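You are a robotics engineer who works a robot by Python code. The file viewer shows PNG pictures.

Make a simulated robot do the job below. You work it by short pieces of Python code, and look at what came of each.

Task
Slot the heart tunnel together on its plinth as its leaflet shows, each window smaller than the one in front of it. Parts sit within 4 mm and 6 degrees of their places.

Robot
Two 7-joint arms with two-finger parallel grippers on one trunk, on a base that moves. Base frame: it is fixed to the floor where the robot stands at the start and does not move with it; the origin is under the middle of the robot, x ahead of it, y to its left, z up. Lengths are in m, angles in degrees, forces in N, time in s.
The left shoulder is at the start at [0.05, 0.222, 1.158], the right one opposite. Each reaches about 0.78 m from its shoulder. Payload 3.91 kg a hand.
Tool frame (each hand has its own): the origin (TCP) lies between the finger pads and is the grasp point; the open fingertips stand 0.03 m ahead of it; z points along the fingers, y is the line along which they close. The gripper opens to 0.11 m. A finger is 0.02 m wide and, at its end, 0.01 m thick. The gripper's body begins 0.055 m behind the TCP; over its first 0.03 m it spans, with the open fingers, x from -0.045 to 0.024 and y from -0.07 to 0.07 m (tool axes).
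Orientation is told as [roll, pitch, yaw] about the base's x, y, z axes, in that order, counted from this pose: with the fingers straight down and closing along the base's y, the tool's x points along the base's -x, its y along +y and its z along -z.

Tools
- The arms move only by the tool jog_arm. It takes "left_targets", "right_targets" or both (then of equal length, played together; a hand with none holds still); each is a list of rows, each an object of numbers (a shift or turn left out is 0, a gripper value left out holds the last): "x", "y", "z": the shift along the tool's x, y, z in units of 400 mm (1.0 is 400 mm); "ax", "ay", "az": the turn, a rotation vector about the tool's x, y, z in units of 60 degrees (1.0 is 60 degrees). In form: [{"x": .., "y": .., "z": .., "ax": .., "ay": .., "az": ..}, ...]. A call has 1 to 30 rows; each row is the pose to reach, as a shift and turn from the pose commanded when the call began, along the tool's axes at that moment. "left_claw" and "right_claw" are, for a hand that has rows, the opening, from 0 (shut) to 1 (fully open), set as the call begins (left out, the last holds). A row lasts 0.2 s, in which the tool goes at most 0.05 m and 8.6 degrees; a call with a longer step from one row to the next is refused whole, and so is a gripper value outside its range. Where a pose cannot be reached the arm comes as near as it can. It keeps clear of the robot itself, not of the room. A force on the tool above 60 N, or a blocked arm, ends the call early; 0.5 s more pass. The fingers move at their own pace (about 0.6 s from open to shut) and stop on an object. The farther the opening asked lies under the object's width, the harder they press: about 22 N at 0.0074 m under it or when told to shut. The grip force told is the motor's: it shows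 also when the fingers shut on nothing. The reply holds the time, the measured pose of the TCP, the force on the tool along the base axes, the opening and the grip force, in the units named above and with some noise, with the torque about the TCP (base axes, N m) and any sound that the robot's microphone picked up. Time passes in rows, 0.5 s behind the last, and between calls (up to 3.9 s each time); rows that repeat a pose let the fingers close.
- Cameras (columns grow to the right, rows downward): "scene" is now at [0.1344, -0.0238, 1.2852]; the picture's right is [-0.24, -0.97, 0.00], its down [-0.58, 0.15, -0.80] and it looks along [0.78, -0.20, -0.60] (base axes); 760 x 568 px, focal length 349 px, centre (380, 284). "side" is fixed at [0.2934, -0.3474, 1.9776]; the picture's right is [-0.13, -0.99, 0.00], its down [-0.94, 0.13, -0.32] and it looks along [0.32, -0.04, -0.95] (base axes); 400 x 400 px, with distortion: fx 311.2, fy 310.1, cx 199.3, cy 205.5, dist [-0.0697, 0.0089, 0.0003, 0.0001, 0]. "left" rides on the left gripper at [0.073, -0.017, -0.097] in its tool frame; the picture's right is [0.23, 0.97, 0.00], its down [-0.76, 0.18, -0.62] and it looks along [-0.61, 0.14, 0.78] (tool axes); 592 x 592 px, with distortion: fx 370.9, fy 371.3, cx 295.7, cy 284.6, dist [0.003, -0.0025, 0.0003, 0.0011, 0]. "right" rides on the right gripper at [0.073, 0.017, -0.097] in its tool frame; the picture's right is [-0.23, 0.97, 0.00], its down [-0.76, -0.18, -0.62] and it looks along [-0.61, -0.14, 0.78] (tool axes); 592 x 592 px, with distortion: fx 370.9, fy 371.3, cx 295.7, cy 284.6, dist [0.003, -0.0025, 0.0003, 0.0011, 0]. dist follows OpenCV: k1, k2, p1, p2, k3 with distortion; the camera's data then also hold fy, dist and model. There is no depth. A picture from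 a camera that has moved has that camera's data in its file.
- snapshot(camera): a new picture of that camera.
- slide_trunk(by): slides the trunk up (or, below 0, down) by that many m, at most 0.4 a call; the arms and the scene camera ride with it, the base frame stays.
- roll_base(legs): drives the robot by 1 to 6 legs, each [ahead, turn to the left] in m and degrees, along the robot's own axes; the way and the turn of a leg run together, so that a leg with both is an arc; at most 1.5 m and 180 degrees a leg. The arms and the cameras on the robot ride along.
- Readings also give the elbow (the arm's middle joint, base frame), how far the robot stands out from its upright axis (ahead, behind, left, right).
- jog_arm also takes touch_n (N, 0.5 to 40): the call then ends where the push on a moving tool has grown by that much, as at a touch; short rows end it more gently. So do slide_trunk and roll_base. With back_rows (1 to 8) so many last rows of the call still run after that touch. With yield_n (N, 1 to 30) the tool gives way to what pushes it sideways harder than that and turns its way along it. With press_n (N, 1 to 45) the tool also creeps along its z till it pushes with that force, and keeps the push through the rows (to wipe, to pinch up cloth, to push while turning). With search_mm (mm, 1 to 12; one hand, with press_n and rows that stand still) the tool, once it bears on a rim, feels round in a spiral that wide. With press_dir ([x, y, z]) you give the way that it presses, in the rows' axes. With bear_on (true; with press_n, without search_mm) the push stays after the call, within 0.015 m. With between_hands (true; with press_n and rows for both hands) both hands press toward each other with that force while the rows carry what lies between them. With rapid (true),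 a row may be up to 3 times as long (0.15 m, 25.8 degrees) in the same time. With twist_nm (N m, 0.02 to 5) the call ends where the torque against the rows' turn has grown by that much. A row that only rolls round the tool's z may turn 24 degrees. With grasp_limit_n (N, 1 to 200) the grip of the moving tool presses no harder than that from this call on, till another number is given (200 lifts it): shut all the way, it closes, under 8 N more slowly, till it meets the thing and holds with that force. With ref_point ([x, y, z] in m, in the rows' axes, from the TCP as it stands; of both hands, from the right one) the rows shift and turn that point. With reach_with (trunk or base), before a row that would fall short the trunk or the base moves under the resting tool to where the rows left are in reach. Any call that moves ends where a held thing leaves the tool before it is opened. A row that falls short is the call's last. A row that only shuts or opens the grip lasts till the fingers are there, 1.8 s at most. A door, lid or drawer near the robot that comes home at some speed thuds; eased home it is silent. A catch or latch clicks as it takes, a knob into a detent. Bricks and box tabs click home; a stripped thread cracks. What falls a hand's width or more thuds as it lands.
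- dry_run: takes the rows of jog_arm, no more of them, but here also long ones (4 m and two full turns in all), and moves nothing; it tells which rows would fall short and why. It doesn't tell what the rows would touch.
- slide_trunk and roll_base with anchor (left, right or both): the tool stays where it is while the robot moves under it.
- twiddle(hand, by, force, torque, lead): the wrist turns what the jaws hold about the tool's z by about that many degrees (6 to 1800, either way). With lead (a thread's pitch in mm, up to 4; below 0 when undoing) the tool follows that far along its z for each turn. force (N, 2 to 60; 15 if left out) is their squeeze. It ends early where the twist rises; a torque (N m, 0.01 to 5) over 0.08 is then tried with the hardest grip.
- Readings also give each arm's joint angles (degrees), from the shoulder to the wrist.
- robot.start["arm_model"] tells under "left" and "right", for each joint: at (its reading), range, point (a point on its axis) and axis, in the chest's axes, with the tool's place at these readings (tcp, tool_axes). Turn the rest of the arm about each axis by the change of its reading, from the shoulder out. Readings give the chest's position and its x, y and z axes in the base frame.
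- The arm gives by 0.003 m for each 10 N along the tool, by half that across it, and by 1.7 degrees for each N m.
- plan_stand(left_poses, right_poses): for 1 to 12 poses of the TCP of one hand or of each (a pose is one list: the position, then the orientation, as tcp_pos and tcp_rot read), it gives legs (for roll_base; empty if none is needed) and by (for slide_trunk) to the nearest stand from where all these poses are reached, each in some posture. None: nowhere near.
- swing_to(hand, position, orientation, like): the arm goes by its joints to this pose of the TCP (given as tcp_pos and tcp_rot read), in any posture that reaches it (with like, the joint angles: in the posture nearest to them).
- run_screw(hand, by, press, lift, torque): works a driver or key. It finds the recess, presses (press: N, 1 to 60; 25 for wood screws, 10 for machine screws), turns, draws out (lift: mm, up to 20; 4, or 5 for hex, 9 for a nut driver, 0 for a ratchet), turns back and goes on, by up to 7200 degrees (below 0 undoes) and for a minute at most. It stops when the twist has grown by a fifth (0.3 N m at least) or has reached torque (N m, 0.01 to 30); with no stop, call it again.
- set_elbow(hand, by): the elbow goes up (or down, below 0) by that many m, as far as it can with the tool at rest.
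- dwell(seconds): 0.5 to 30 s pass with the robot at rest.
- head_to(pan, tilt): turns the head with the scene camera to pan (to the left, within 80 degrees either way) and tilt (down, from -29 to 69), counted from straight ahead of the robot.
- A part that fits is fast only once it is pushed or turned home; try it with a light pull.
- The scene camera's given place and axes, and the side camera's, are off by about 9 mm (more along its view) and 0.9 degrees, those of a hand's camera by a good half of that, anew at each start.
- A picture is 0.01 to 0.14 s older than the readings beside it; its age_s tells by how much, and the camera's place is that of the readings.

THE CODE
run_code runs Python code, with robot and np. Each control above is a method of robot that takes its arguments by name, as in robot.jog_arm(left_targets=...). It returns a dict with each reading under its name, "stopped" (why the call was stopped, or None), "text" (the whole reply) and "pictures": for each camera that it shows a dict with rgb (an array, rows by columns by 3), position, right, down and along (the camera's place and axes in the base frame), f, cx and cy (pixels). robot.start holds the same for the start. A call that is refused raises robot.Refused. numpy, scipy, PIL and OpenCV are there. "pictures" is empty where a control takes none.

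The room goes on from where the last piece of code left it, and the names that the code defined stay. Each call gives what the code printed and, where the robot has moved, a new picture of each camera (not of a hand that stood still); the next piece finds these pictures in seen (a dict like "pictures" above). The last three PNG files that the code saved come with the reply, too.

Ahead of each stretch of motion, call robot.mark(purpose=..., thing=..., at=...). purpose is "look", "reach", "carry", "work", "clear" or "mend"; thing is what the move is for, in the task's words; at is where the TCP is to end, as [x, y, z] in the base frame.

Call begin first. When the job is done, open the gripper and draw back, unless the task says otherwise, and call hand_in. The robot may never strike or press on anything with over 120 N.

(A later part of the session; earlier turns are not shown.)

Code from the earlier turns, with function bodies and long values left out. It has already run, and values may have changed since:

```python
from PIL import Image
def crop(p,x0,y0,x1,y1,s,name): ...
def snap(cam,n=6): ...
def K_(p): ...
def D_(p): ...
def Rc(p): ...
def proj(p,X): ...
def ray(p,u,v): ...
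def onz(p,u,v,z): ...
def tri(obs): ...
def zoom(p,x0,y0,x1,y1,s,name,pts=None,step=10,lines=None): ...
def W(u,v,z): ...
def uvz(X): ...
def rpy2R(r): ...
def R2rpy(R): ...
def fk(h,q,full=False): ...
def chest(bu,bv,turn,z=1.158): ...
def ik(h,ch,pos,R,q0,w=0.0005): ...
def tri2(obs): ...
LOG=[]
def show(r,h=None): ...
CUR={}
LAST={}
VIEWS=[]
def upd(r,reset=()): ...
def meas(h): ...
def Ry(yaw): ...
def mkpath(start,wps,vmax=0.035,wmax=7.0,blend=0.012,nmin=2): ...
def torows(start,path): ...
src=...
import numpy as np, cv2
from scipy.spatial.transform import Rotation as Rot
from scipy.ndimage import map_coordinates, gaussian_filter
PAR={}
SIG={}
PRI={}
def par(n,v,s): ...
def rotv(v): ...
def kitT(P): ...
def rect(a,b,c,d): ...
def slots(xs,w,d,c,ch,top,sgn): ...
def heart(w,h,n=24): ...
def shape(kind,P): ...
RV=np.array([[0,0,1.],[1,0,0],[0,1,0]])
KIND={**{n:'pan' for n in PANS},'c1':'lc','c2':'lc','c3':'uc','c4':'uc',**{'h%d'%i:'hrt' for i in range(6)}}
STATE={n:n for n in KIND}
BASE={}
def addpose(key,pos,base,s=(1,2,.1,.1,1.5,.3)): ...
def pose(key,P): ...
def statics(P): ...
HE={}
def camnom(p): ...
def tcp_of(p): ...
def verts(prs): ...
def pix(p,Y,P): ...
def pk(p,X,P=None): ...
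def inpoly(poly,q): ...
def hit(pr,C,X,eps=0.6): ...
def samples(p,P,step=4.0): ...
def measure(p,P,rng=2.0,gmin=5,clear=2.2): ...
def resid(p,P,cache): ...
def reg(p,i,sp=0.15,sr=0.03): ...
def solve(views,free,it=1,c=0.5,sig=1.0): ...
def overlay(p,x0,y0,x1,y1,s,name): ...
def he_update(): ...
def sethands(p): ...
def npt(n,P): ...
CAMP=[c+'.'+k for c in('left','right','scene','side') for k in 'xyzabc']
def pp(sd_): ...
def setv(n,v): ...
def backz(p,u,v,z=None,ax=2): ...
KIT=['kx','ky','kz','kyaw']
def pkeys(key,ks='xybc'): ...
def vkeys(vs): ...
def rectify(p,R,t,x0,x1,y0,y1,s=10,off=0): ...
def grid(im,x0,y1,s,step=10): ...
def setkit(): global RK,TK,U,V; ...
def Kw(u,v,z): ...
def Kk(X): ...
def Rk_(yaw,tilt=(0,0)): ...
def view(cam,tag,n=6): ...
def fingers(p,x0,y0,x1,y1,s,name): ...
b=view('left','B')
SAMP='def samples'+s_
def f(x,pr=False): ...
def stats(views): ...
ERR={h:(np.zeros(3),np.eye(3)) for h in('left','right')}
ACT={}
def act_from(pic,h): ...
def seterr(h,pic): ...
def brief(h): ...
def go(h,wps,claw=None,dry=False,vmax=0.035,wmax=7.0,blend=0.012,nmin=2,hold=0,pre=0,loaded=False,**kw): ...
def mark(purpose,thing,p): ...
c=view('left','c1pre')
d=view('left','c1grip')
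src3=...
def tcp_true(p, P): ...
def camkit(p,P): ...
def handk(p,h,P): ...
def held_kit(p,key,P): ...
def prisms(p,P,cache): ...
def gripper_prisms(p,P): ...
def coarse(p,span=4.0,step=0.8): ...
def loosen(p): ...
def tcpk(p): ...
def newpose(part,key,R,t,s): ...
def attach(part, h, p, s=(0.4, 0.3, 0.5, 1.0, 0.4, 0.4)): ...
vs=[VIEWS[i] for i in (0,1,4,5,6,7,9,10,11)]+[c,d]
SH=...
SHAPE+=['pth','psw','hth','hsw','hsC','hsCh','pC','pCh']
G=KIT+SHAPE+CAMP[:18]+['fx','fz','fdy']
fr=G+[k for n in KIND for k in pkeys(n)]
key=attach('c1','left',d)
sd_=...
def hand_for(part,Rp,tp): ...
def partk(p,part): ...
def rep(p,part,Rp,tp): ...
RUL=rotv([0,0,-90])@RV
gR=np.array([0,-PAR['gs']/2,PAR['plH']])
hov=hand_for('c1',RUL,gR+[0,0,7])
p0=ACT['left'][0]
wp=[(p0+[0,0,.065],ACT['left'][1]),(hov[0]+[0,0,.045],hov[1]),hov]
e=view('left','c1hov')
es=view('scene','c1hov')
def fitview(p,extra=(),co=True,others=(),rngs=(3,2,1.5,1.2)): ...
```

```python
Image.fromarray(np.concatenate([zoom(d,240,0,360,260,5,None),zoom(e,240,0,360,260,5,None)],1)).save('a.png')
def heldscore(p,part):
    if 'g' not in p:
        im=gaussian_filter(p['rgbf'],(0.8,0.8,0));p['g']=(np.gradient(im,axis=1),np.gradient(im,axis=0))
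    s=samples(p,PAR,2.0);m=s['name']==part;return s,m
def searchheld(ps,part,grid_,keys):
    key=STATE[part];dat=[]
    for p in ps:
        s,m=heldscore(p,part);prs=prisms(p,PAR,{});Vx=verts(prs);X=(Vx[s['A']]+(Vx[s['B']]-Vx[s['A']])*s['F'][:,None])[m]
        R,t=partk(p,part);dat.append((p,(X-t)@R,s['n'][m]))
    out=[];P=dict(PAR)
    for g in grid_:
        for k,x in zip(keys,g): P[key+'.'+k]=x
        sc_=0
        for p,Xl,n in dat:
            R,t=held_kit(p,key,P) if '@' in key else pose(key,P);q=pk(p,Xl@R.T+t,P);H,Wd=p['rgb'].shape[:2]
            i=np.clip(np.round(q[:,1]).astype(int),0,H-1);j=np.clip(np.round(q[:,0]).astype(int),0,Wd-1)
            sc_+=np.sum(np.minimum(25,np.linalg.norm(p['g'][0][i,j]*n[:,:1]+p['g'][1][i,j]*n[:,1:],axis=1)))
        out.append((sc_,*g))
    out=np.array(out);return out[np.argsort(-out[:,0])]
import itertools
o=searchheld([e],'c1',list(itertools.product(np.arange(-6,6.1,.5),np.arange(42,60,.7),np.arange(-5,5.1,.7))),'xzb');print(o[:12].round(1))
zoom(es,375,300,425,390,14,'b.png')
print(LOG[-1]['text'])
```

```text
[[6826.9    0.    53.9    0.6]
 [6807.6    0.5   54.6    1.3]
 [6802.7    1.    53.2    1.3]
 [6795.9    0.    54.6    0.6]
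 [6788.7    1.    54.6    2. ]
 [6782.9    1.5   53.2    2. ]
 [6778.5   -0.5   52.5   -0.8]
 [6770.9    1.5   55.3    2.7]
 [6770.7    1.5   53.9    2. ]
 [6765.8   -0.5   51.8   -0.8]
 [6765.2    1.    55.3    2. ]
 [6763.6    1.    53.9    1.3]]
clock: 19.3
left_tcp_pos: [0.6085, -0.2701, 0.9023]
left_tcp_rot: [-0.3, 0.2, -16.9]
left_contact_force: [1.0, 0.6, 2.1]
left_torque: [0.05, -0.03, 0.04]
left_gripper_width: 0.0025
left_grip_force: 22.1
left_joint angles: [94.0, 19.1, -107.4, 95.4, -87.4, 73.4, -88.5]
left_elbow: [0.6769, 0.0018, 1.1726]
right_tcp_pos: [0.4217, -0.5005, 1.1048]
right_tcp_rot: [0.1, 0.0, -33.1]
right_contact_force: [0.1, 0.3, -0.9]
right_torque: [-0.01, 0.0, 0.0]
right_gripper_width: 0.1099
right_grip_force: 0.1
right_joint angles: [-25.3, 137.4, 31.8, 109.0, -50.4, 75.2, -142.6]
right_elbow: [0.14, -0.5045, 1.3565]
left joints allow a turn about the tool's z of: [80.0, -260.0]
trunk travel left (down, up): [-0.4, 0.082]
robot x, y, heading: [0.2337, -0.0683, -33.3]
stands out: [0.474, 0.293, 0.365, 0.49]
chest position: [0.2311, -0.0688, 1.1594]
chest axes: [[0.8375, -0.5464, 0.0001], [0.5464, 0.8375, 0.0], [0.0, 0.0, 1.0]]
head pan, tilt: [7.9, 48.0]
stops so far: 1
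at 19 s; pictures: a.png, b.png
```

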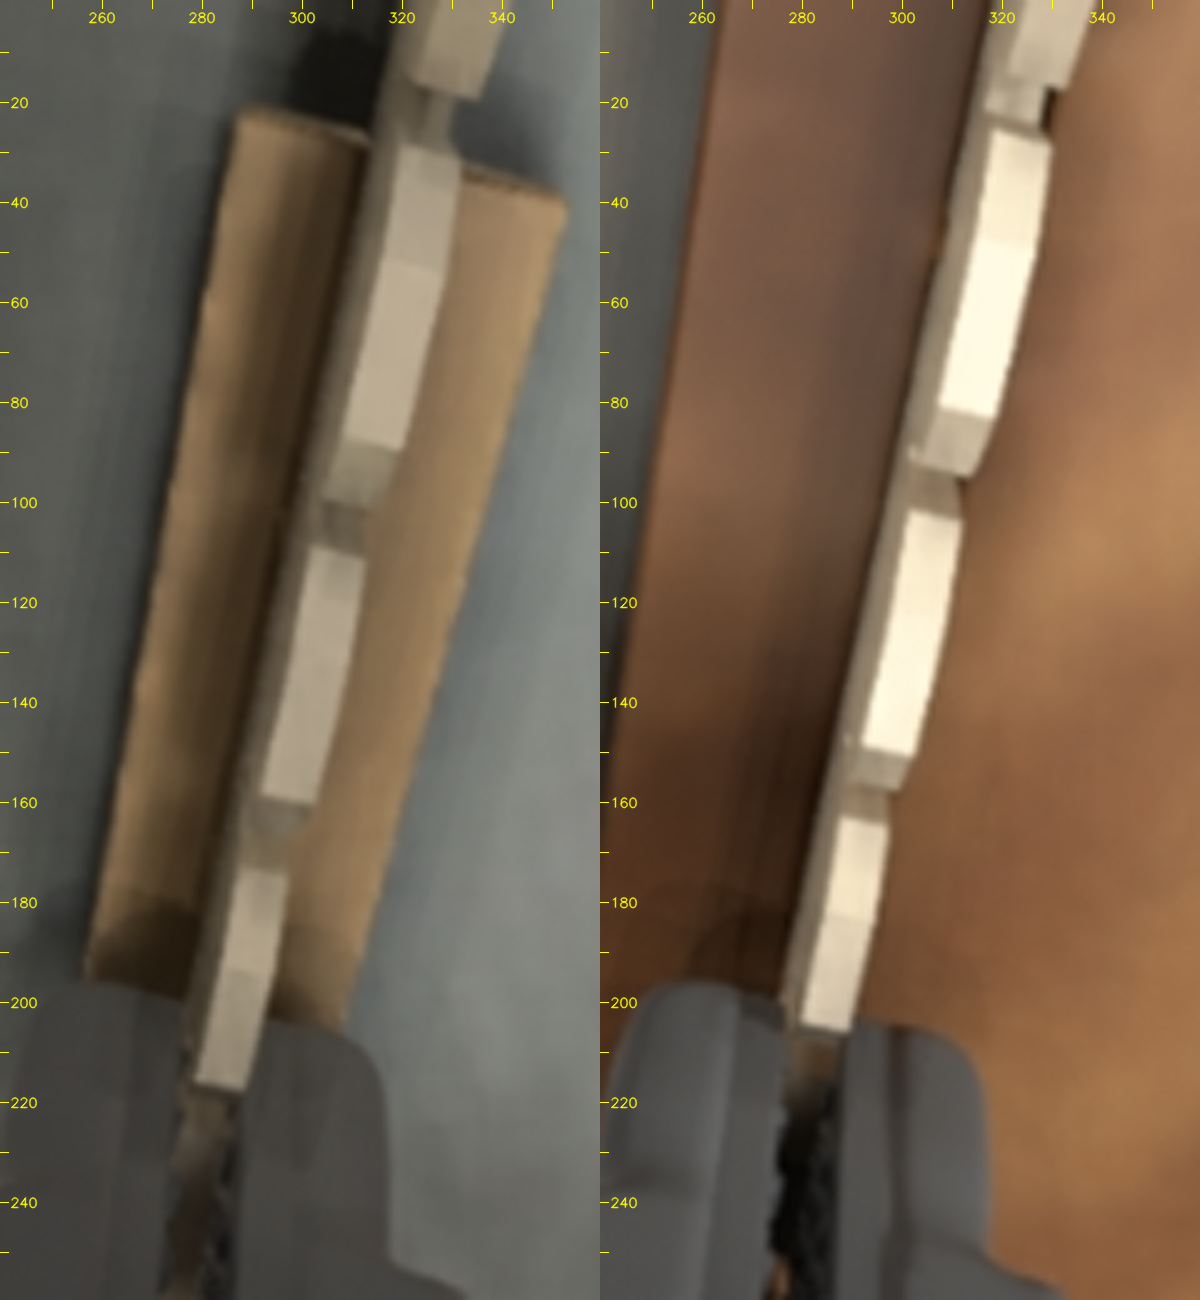

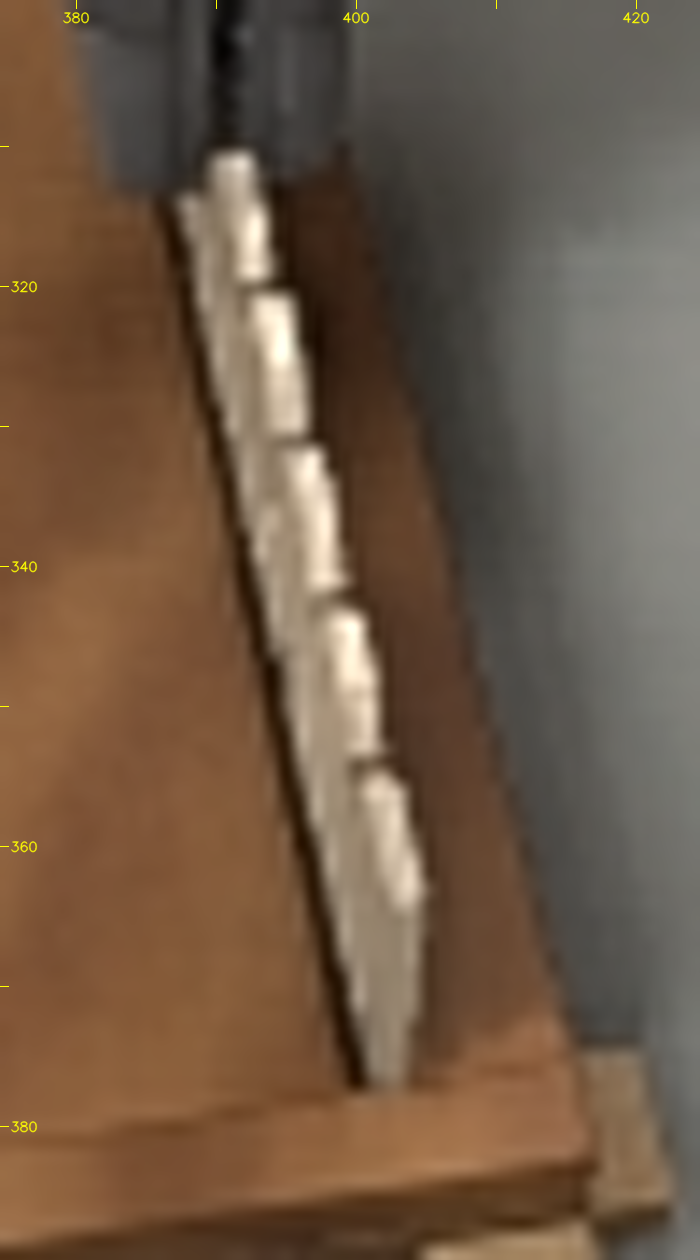

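```python
key0=key;key='c1_15@left';addpose(key,[0,0,54.5],BASE[key0],(2,.3,4,1,2,.4));PAR[key+'.b']=.6;STATE['c1']=key;e['state']['c1']=key;es['state']['c1']=key
for k in 'xyzabc': PAR[key0+'.'+k]=PRI[key0+'.'+k]
fitview(e,pkeys(key,'xyzabc'),others=[es],co=False,rngs=(2.5,2,1.5,1.2,1.2))
rep(e,'c1',RUL,gR)
overlay(e,240,0,360,260,6,'a.png');overlay(es,365,290,430,395,13,'b.png')
```

```text
15 left c1hov 594 med 0.20 corr [ 0.35  0.5  -0.04  0.03 -0.02  0.04]
16 scene c1hov 1260 med 0.17 corr [ 0.01 -0.01  0.02 -0.   -0.01  0.  ]
tcp [ -0.99 -52.05  75.78] [-0.25  0.26 -0.08] sd [0.05 0.07 0.08 0.03 0.03 0.02]
c1_15@left.x=-0.63±0.30  c1_15@left.y=0.20±0.09  c1_15@left.z=55.54±0.55  c1_15@left.a=-0.46±0.12  c1_15@left.b=-0.11±0.53  c1_15@left.c=-0.08±0.10
c1 c1hov origin-target [-0.62 -1.21  0.12] rot [0.21 0.02 0.01]
at 19 s; pictures: a.png, b.png
```

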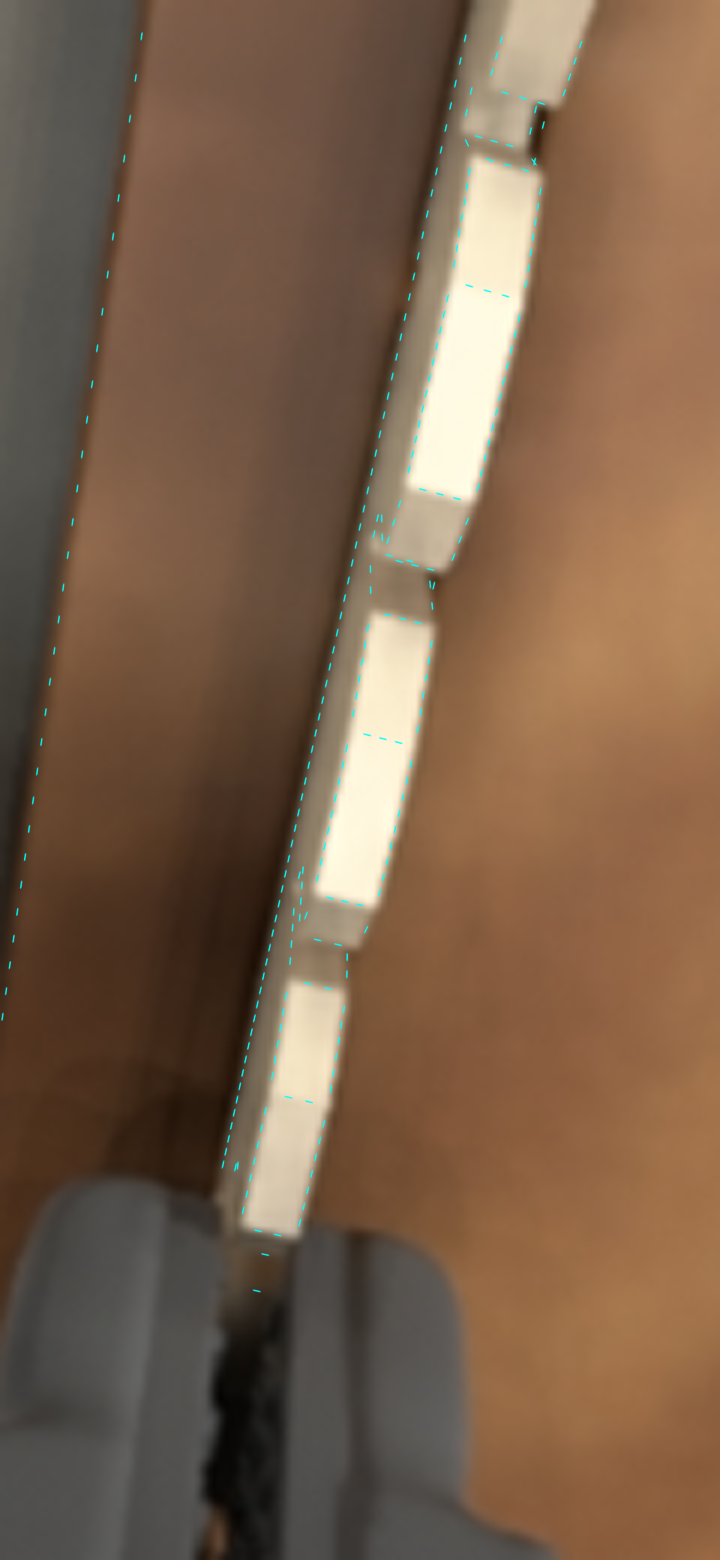

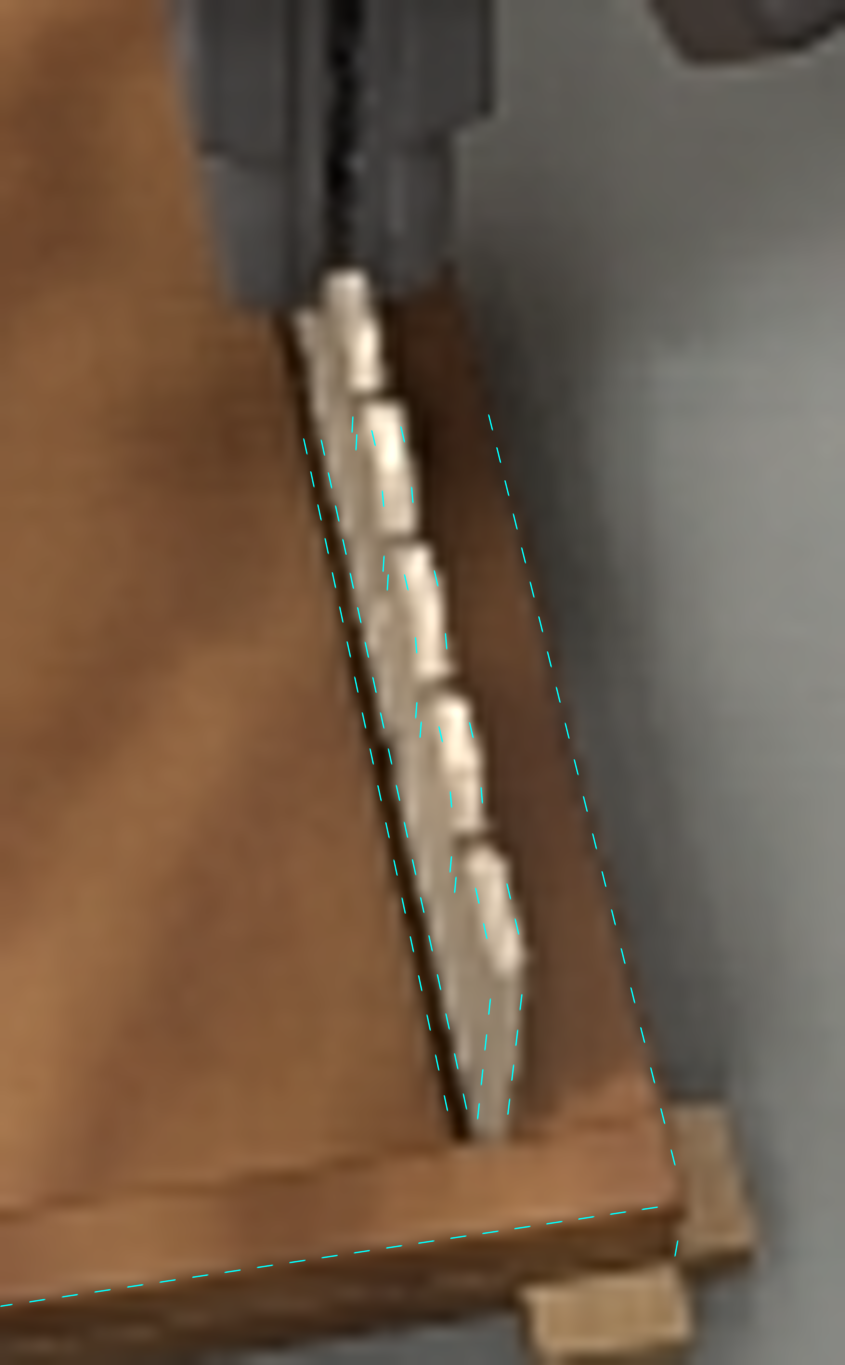

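```python
def nudge(h,steps,rot=None,piv=None,claw=None,hold=0,**kw):
    # steps: list of cumulative shifts (kit mm), one row each; rot: kit rotation vector (deg) about piv (kit mm), set in the first row
    st=CUR[h];p,R=st
    if rot is not None:
        dR=RK@rotv(rot)@RK.T;c=Kw(*piv) if piv is not None else p;p=c+dR@(p-c);R=dR@R
    path=[(p+RK@np.array(s,float)/1000,R) for s in steps];path+=[path[-1]]*hold
    a={h+'_targets':torows(st,path)}
    if claw is not None: a[h+'_claw']=float(claw/0.11)
    r=robot.jog_arm(**a,**kw);CUR[h]=path[-1];upd(r)
    pic=r['pictures'].get(h) or robot.snapshot(camera=h)['pictures'][h];ACT[h]=act_from(pic,h)
    if r['stopped'] or 'commanded pose is now' in r['text']: CUR[h]=(ACT[h][0]-ERR[h][0],ERR[h][1].T@ACT[h][1])
    brief(h);return r
def carry_corr(p,q):
    for k in 'xyzabc': PAR['v%d.%s'%(p['id'],k)]=PAR['v%d.%s'%(q['id'],k)]
def look(h,tag,prev=None,scene=True):
    p=view(h,tag);loosen(p);q=None
    if prev is not None: carry_corr(p,prev)
    if scene: q=view('scene',tag);loosen(q);q['link']={h:p}
    return p,q
loosen(e);loosen(es)
fitview(e,pkeys(key,'xyzabc'),others=[es],co=False,rngs=(1.5,1.2));rep(e,'c1',RUL,gR)
R_,t_=partk(e,'c1');dd=gR-t_
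nudge('left',[[dd[0],dd[1],0]],hold=1)
f_,fs=look('left','c1slide',e)
fitview(f_,pkeys(key,'xyzabc'),others=[fs]);rep(f_,'c1',RUL,gR)
```

```text
15 left c1hov 608 med 0.15 corr [ 0.28  0.66 -0.29  0.03 -0.1   0.03]
16 scene c1hov 1259 med 0.17 corr [ 0.03 -0.04  0.06  0.   -0.    0.  ]
tcp [ -1.1  -51.91  75.52] [-0.23  0.17 -0.09] sd [0.08 0.13 0.11 0.07 0.07 0.03]
c1_15@left.x=-0.61±0.30  c1_15@left.y=0.20±0.09  c1_15@left.z=55.52±0.55  c1_15@left.a=-0.46±0.12  c1_15@left.b=-0.09±0.53  c1_15@left.c=-0.09±0.10
c1 c1hov origin-target [-0.66 -1.06 -0.12] rot [ 0.23 -0.03  0.  ]
t=20.0 left kit [ -1.65 -50.97  76.52] rpy [-0.39  0.16 -0.08] err [-1.32 -0.55  1.73] F [ 0.6 -0.9  1.2] T [-0.04  0.03 -0.04] w 0.0025 g 22.3 | stop: None
17 left c1slide 614 med 0.15 corr [ 1.29  0.22 -1.07  0.05 -0.    0.01]
18 scene c1slide 1263 med 0.17 corr [ 0.06  0.    0.02 -0.   -0.01  0.  ]
tcp [ -0.48 -50.39  75.46] [-0.34  0.17 -0.07] sd [0.08 0.12 0.11 0.07 0.07 0.03]
c1_15@left.x=-0.56±0.30  c1_15@left.y=0.11±0.09  c1_15@left.z=55.55±0.55  c1_15@left.a=-0.26±0.12  c1_15@left.b=-0.01±0.53  c1_15@left.c=-0.13±0.10
c1 c1slide origin-target [-0.08  0.27 -0.21] rot [-0.08  0.04  0.05]
at 20 s; pictures: scene, side
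```

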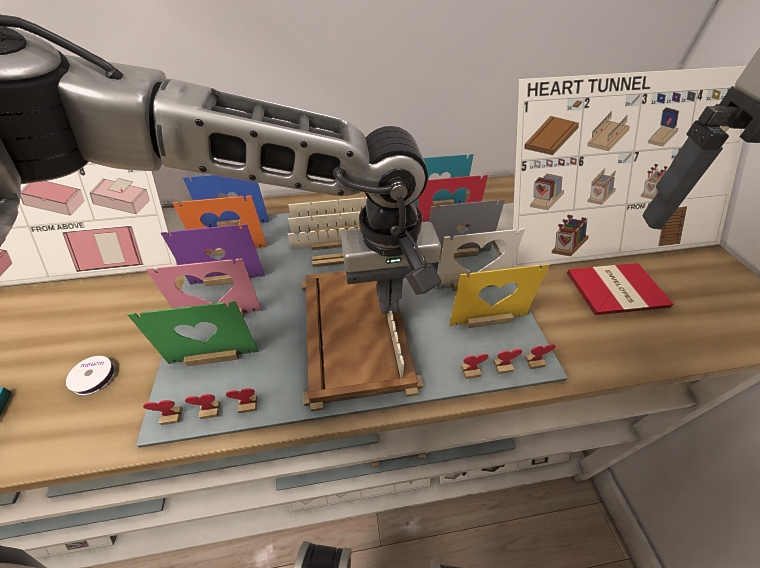

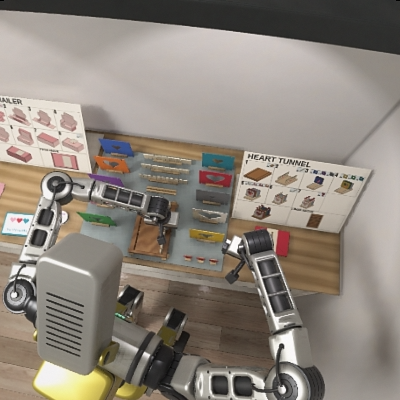

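```python
def seterr_v(h,p):
    R,t=tcp_true(p,PAR);ACT[h]=(t/1000,R);ERR[h]=(t/1000-CUR[h][0],R@CUR[h][1].T);print('ERR',(RK.T@ERR[h][0]*1000).round(2),np.degrees(RK.T@Rot.from_matrix(ERR[h][1]).as_rotvec()).round(2))
seterr_v('left',f_)
nudge('left',[[0,-0.15,-z] for z in (2,5,8,11,13,15,17)],touch_n=5)
g_,gs_=look('left','c1in',f_)
fitview(g_,pkeys(key,'xyzabc'),others=[gs_]);rep(g_,'c1',RUL,gR)
overlay(g_,100,0,560,400,3,'a.png');overlay(gs_,365,290,430,395,13,'b.png')
```

```text
ERR [-0.15  0.03  0.66] [-0.18 -0.13 -0.01]
t=21.7 left kit [ -0.12 -49.23  67.93] rpy [-0.34  0.01 -0.06] err [-0.15  0.03  0.66] F [-0.3 -0.9  0.8] T [ 0.02 -0.04  0.02] w 0.0025 g 22.0 | stop: stopped in row 6 (left hand): the force on the tool changed by as much as was asked; the commanded pose now lies on the row's line, as far along as the tool got
    ["stopped in row 6 (left hand): the force on the tool changed by as much as was asked; the commanded pose now lies on the row's line, as far along as the tool got"]
19 left c1in 526 med 0.17 corr [-0.75 -1.83 -2.13  0.27  0.08  0.12]
20 scene c1in 1266 med 0.18 corr [-0.04 -0.07  0.13 -0.   -0.01  0.01]
tcp [ -0.31 -51.2   65.79] [-0.11  0.16  0.06] sd [0.09 0.1  0.13 0.07 0.08 0.03]
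c1_15@left.x=-0.65±0.29  c1_15@left.y=-0.01±0.23  c1_15@left.z=55.57±0.53  c1_15@left.a=-0.07±0.37  c1_15@left.b=-0.15±0.52  c1_15@left.c=-0.07±0.12
c1 c1in origin-target [ 0.18 -0.44 -9.89] rot [-0.04 -0.11  0.14]
at 22 s; pictures: scene, left, side, a.png, b.png
```

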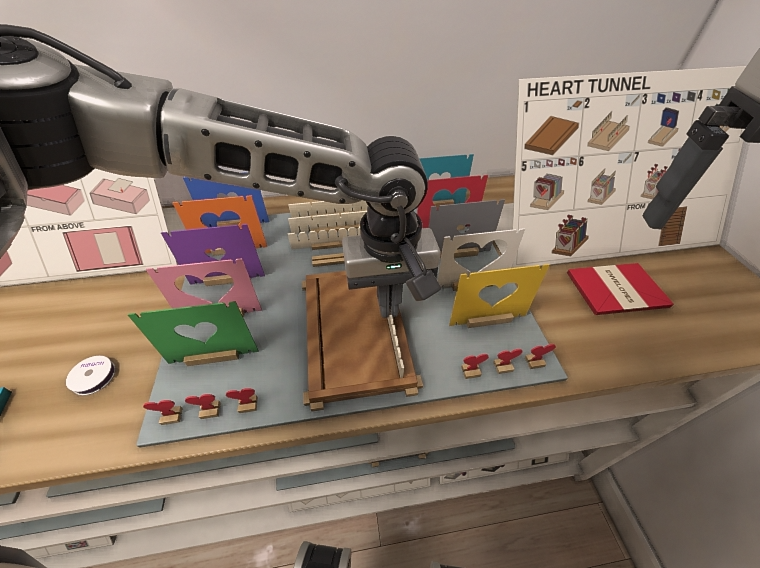

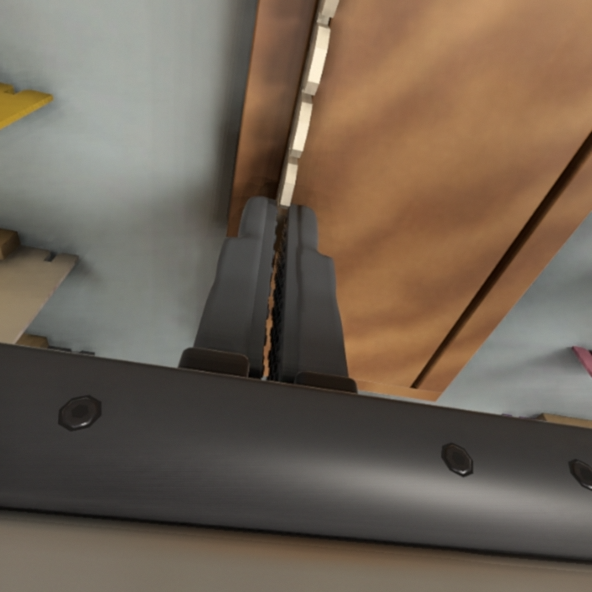

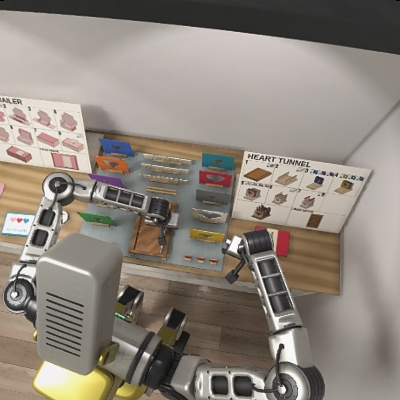

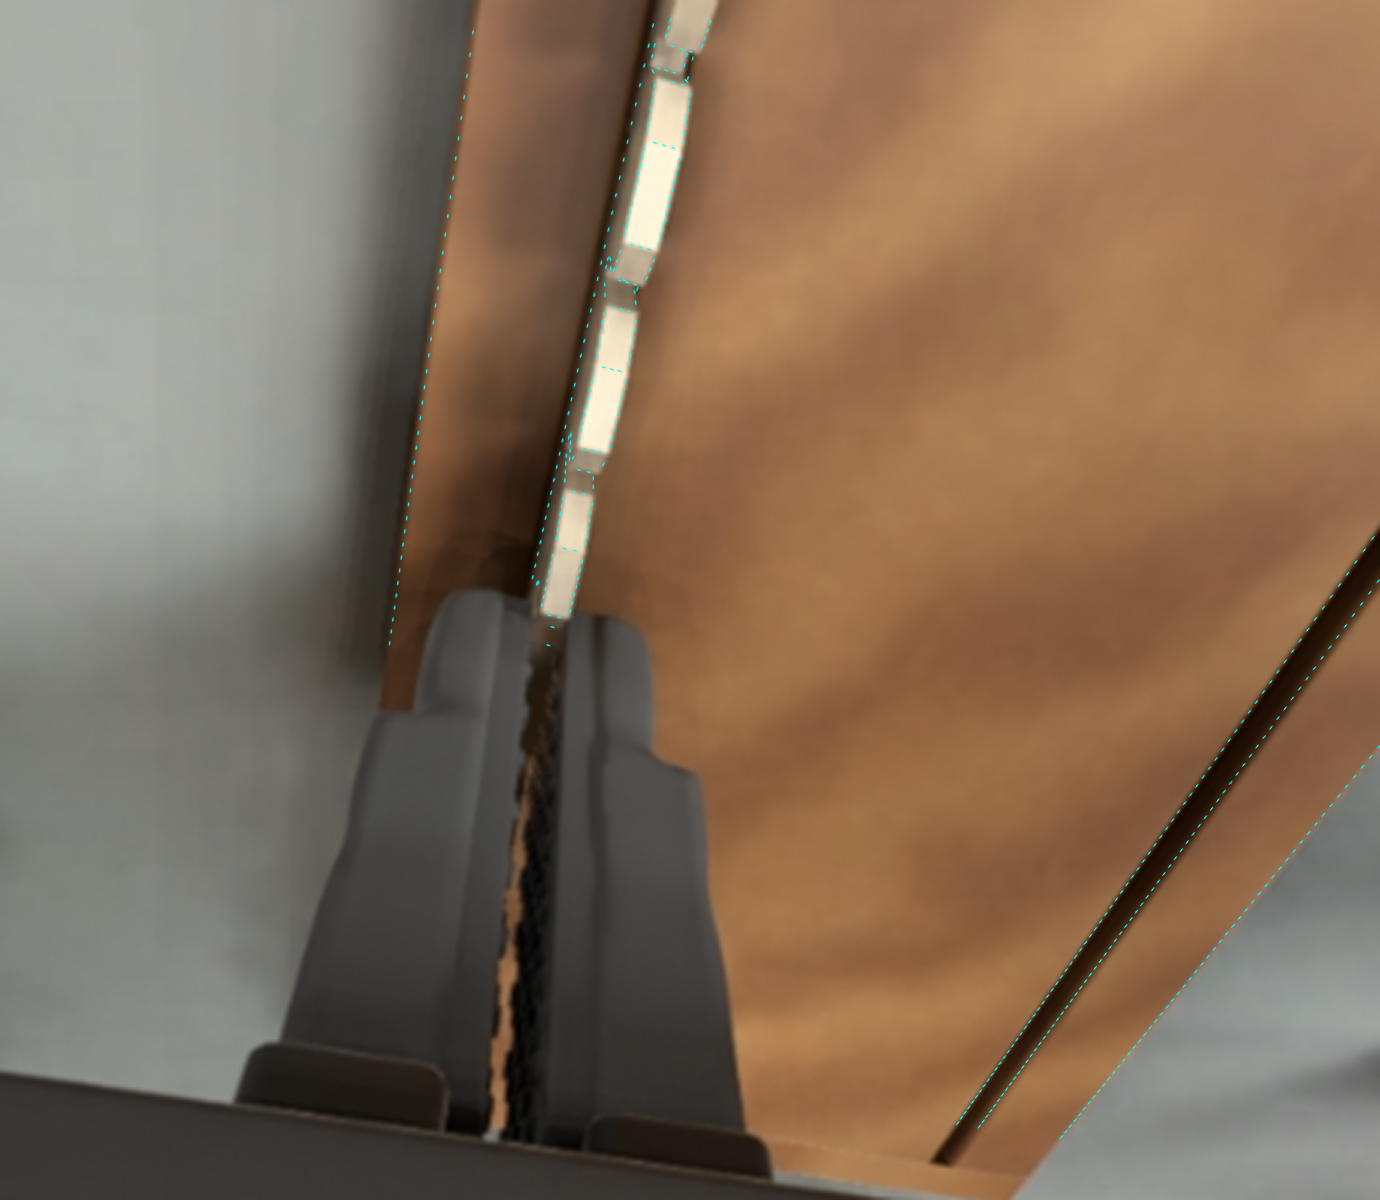

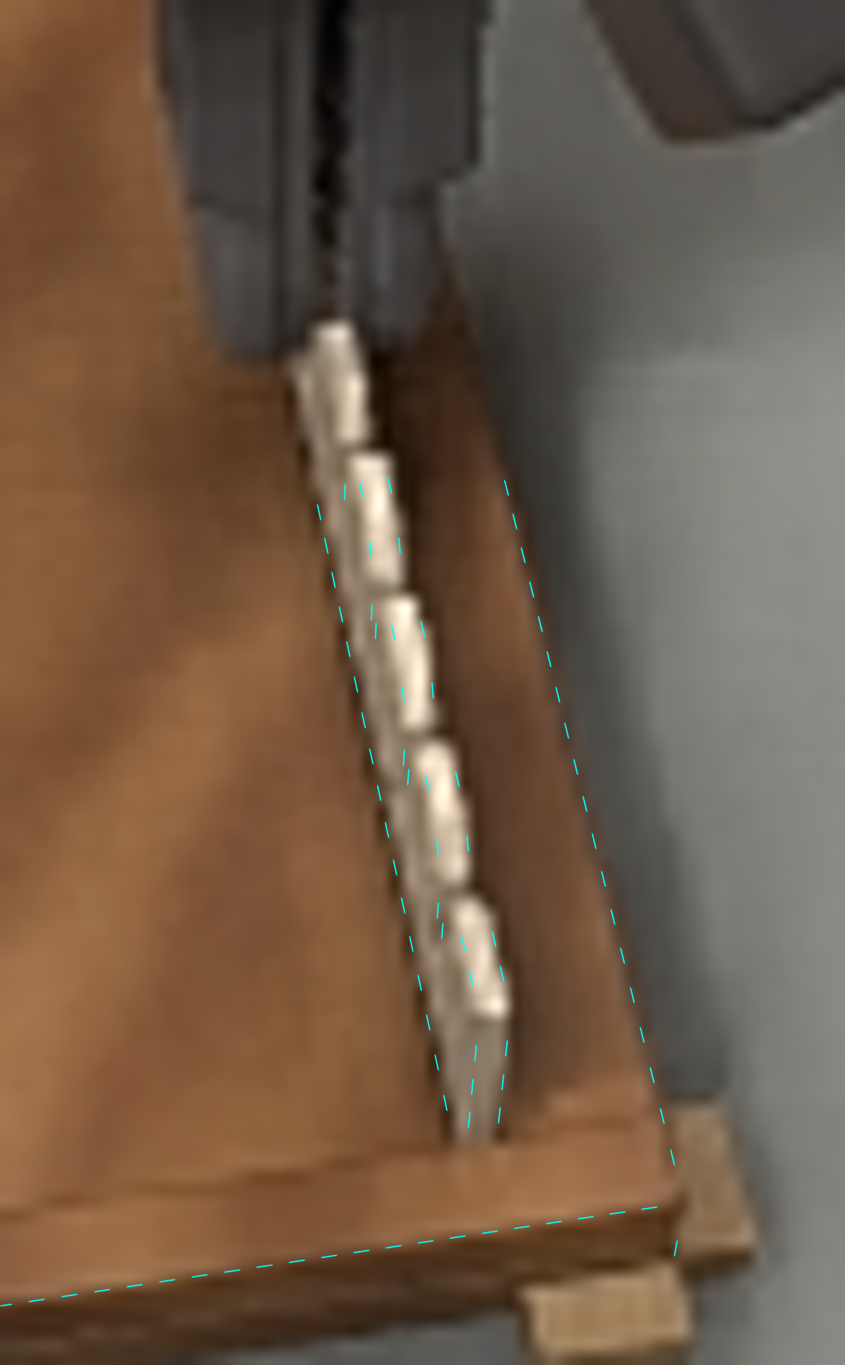

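```python
def stopfix(h,cmd0,p):
    # after a touch stop on a vertical line: sideways as commanded, height as seen
    R,t=tcp_true(p,PAR);c=cmd0[0].copy();c[2]=t[2]/1000-0.0003;CUR[h]=(c,cmd0[1])
def settle(part,Rp,tp,s=(.5,.5,.2,1.5,.15,.2)):
    key='%s_%d'%(part,len(VIEWS));addpose(key,tp,Rp,s);STATE[part]=key;return key
stopfix('left',(f_['cmd'][0]+RK@[0,-.00015,0],f_['cmd'][1]),g_)
def go(h,wps,claw=None,dry=False,vmax=0.035,wmax=7.0,blend=0.012,nmin=2,hold=0,pre=0,**kw):
    st=CUR[h];dp,dR=ERR[h];wps=[(p-dp,dR.T@R) for p,R in wps]
    path=[st]*pre+(mkpath(st,wps,vmax,wmax,blend,nmin) if wps else []);path+=[path[-1]]*hold;rows=torows(st,path)
    if dry: print(len(rows),robot.dry_run(**{h+'_targets':rows})['text']); return
    a={h+'_targets':rows}
    if claw is not None: a[h+'_claw']=float(claw/0.11)
    r=robot.jog_arm(**a,**kw);CUR[h]=path[-1];upd(r)
    pic=r['pictures'].get(h) or robot.snapshot(camera=h)['pictures'][h];ACT[h]=act_from(pic,h)
    if r['stopped'] or 'commanded pose is now' in r['text']: CUR[h]=(ACT[h][0]-dp,dR.T@ACT[h][1])
    brief(h);return r
def here(h,dz=0): return (CUR[h][0]+ERR[h][0]+[0,0,dz/1000],ERR[h][1]@CUR[h][1])
R_,t_=partk(g_,'c1');k_=settle('c1',RUL,np.array([t_[0],gR[1],PAR['plH']-10]))
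ERR['left']=(RK@np.array([.6,0,.3])/1000,ERR['left'][1])
mark('clear','first lower comb',here('left',30)[0])
go('left',[here('left',30)],claw=0.018,pre=1,vmax=0.03)
tgt=(Kw(200.2,0,46),Rk_(90))
mark('reach','second lower comb',tgt[0])
go('left',[(Kw(40,-40,115),Rk_(20)),(Kw(200.2,0,100),Rk_(90)),tgt],hold=1)
a,as_=look('left','c2pre')
fitview(a,pkeys('c2'),others=[as_]);seterr_v('left',a)
fitview(a,pkeys(k_,'xyzabc'),others=[as_],co=False)
overlay(a,100,0,560,400,3,'a.png')
```

```text
t=23.3 left kit [  0.07 -50.27  96.06] rpy [-0.32  0.15 -0.1 ] err [0.4  0.29 0.57] F [0.1 0.4 0. ] T [-0.01 -0.01 -0.03] w 0.0187 g 0.0 | stop: None
t=27.1 left kit [201.38  -1.34  47.96] rpy [-0.1  -0.12 90.1 ] err [ 1.78 -1.34  2.26] F [-0.   0.4 -1.5] T [0.01 0.03 0.  ] w 0.0187 g 0.0 | stop: None
21 left c2pre 1306 med 0.19 corr [-0.38  0.52 -1.79  0.1  -0.01  0.02]
22 scene c2pre 1596 med 0.17 corr [ 0.09 -0.02  0.02 -0.    0.    0.  ]
tcp [200.86  -0.95  46.17] [-0.08 -0.22 90.12] sd [0.03 0.05 0.03 0.05 0.03 0.02]
c2.x=200.32±0.08  c2.y=-0.25±0.08  c2.b=0.03±0.16  c2.c=-0.06±0.05
ERR [ 1.26 -0.95  0.47] [ 0.04 -0.21  0.11]
21 left c2pre 1306 med 0.19 corr [-0.38  0.52 -1.79  0.1  -0.01  0.02]
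22 scene c2pre 1594 med 0.17 corr [ 0.08 -0.05  0.03 -0.    0.    0.01]
tcp [200.86  -0.94  46.17] [-0.08 -0.22 90.12] sd [0.03 0.04 0.03 0.05 0.03 0.02]
c1_21.x=0.14±0.49  c1_21.y=-50.99±0.43  c1_21.z=10.12±0.20  c1_21.a=0.37±0.86  c1_21.b=-0.00±0.15  c1_21.c=0.01±0.18
at 27 s; pictures: scene, left, side, a.png
```

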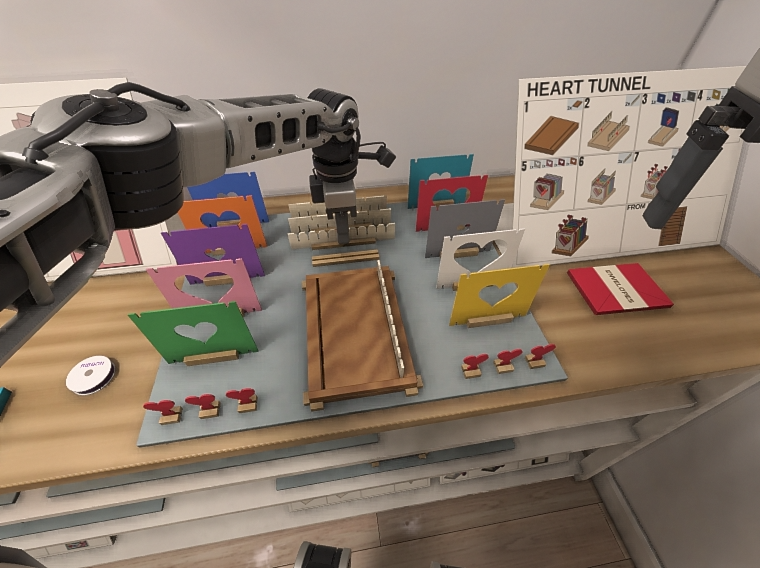

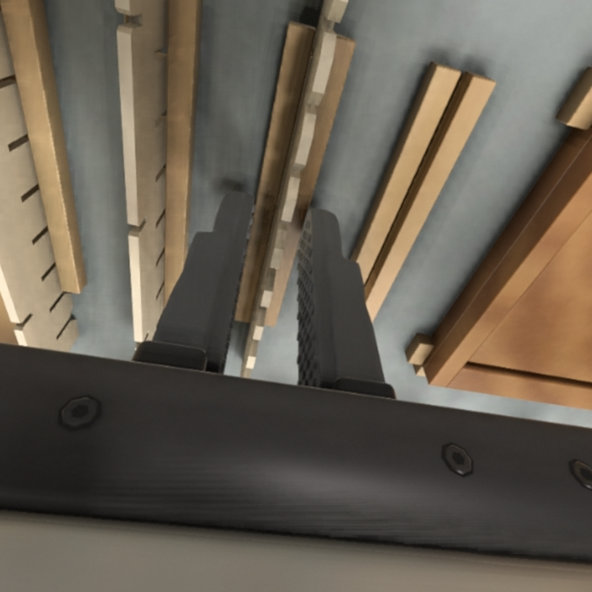

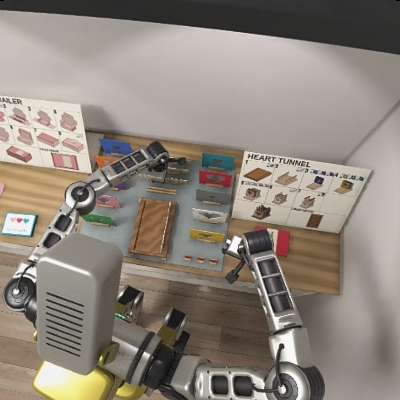

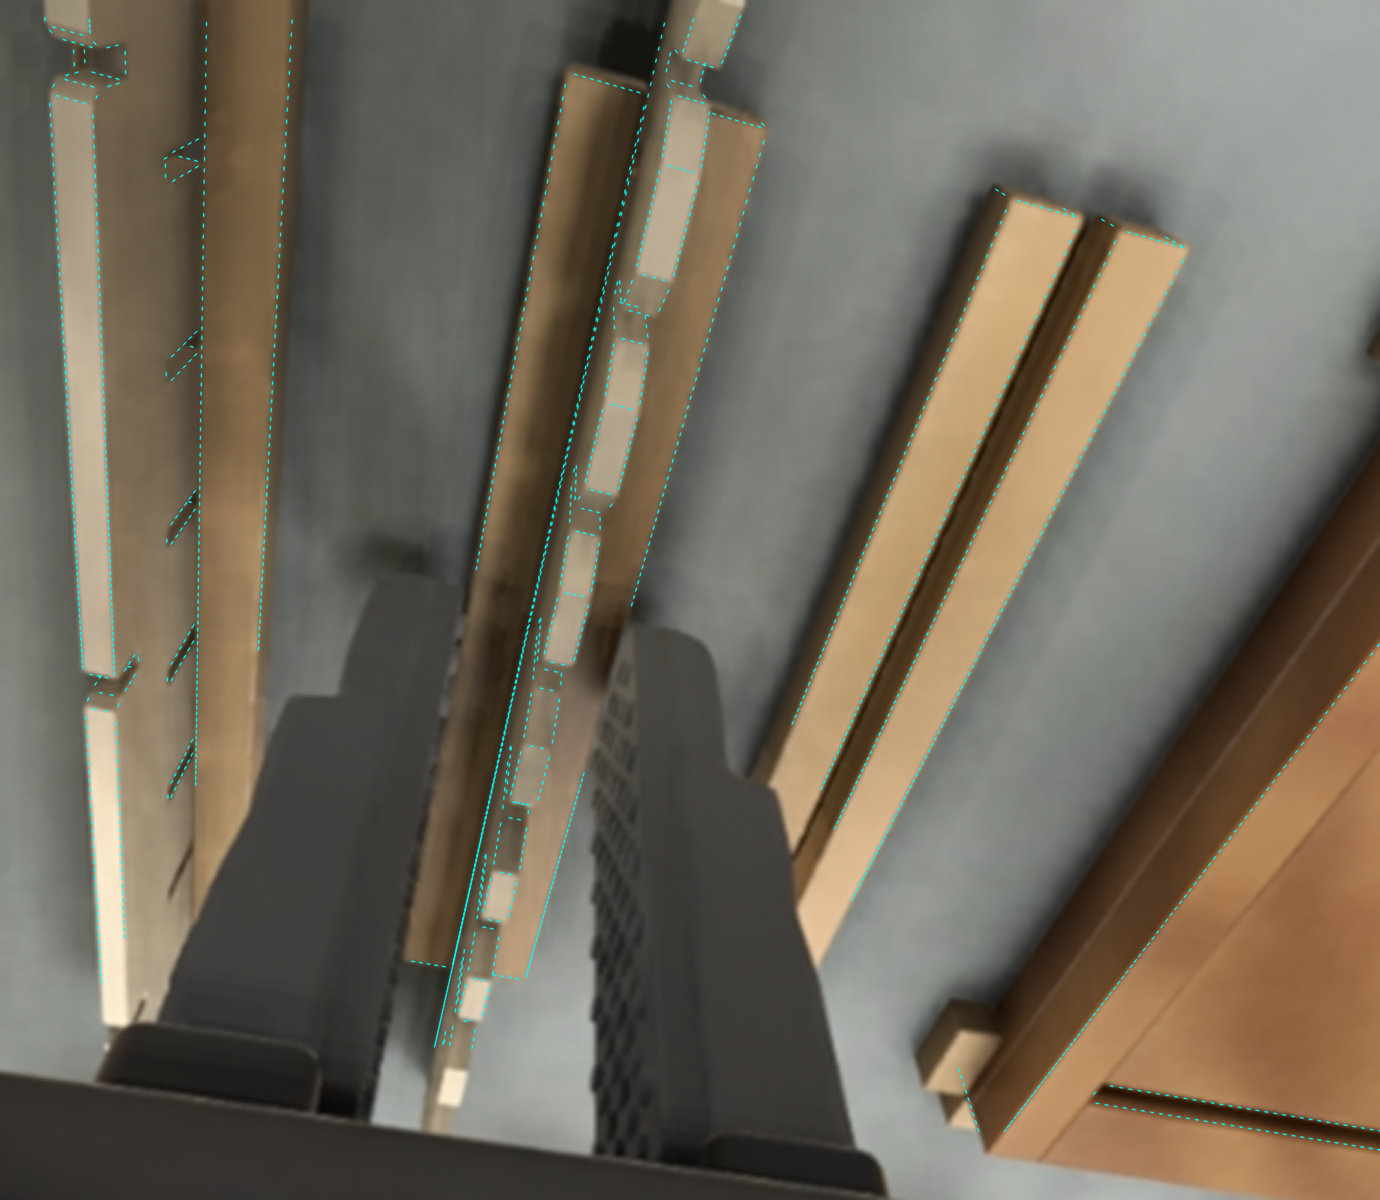

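```python
mark('reach','second lower comb',Kw(200.3,-.25,46))
R_,t_=tcpk(a);dd=np.array([200.3-t_[0],-.25-t_[1],0])
nudge('left',[dd],hold=2,claw=0)
a2,_=look('left','c2grip',a,scene=False);del a2['state']['c2'];fitview(a2)
key=attach('c2','left',a2);a2['state']['c2']=key;fitview(a2,pkeys(key,'xyzabc'),co=False)
mark('carry','second lower comb',Kw(0,51,56))
nudge('left',[[0,0,z] for z in (1.5,4,8,14,22)])
a3,a3s=look('left','c2lift',a2)
o=searchheld([a3],'c2',list(itertools.product(np.arange(-2,2.1,.5),np.arange(42,60,.5))),'xz');print(o[:4].round(1))
Image.fromarray(np.concatenate([zoom(a2,240,0,360,260,4,None),zoom(a3,240,0,360,260,4,None)],1)).save('a.png')
```

```text
t=28.0 left kit [200.55  -0.44  47.34] rpy [-0.11 -0.19 90.03] err [ 1.51 -1.14  1.64] F [-1.1  0.2 -0.6] T [-0.02 -0.02 -0.01] w 0.0028 g 21.7 | stop: None
23 left c2grip 1124 med 0.19 corr [-0.67 -0.02 -1.15  0.05 -0.03  0.04]
tcp [199.91  -0.65  46.19] [-0.13 -0.25 90.06] sd [0.03 0.05 0.03 0.05 0.03 0.02]
23 left c2grip 1243 med 0.18 corr [-0.67 -0.02 -1.15  0.06 -0.03  0.04]
tcp [199.91  -0.65  46.19] [-0.13 -0.25 90.06] sd [0.03 0.05 0.03 0.05 0.03 0.02]
c2_23@left.x=-0.21±0.18  c2_23@left.y=0.08±0.14  c2_23@left.z=46.14±0.32  c2_23@left.a=-0.27±0.20  c2_23@left.b=-0.02±0.29  c2_23@left.c=0.08±0.11
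t=29.5 left kit [199.52   0.34  68.16] rpy [-0.05 -0.19 90.15] err [ 0.49 -0.35  0.46] F [ 0.  -0.1 -0.1] T [-0.02  0.    0.01] w 0.0028 g 22.2 | stop: None
[[5113.5    0.    45.5]
 [5049.1    0.    45. ]
 [4974.9    0.    46. ]
 [4943.6    0.    44.5]]
at 29 s; pictures: scene, left, side, a.png
```

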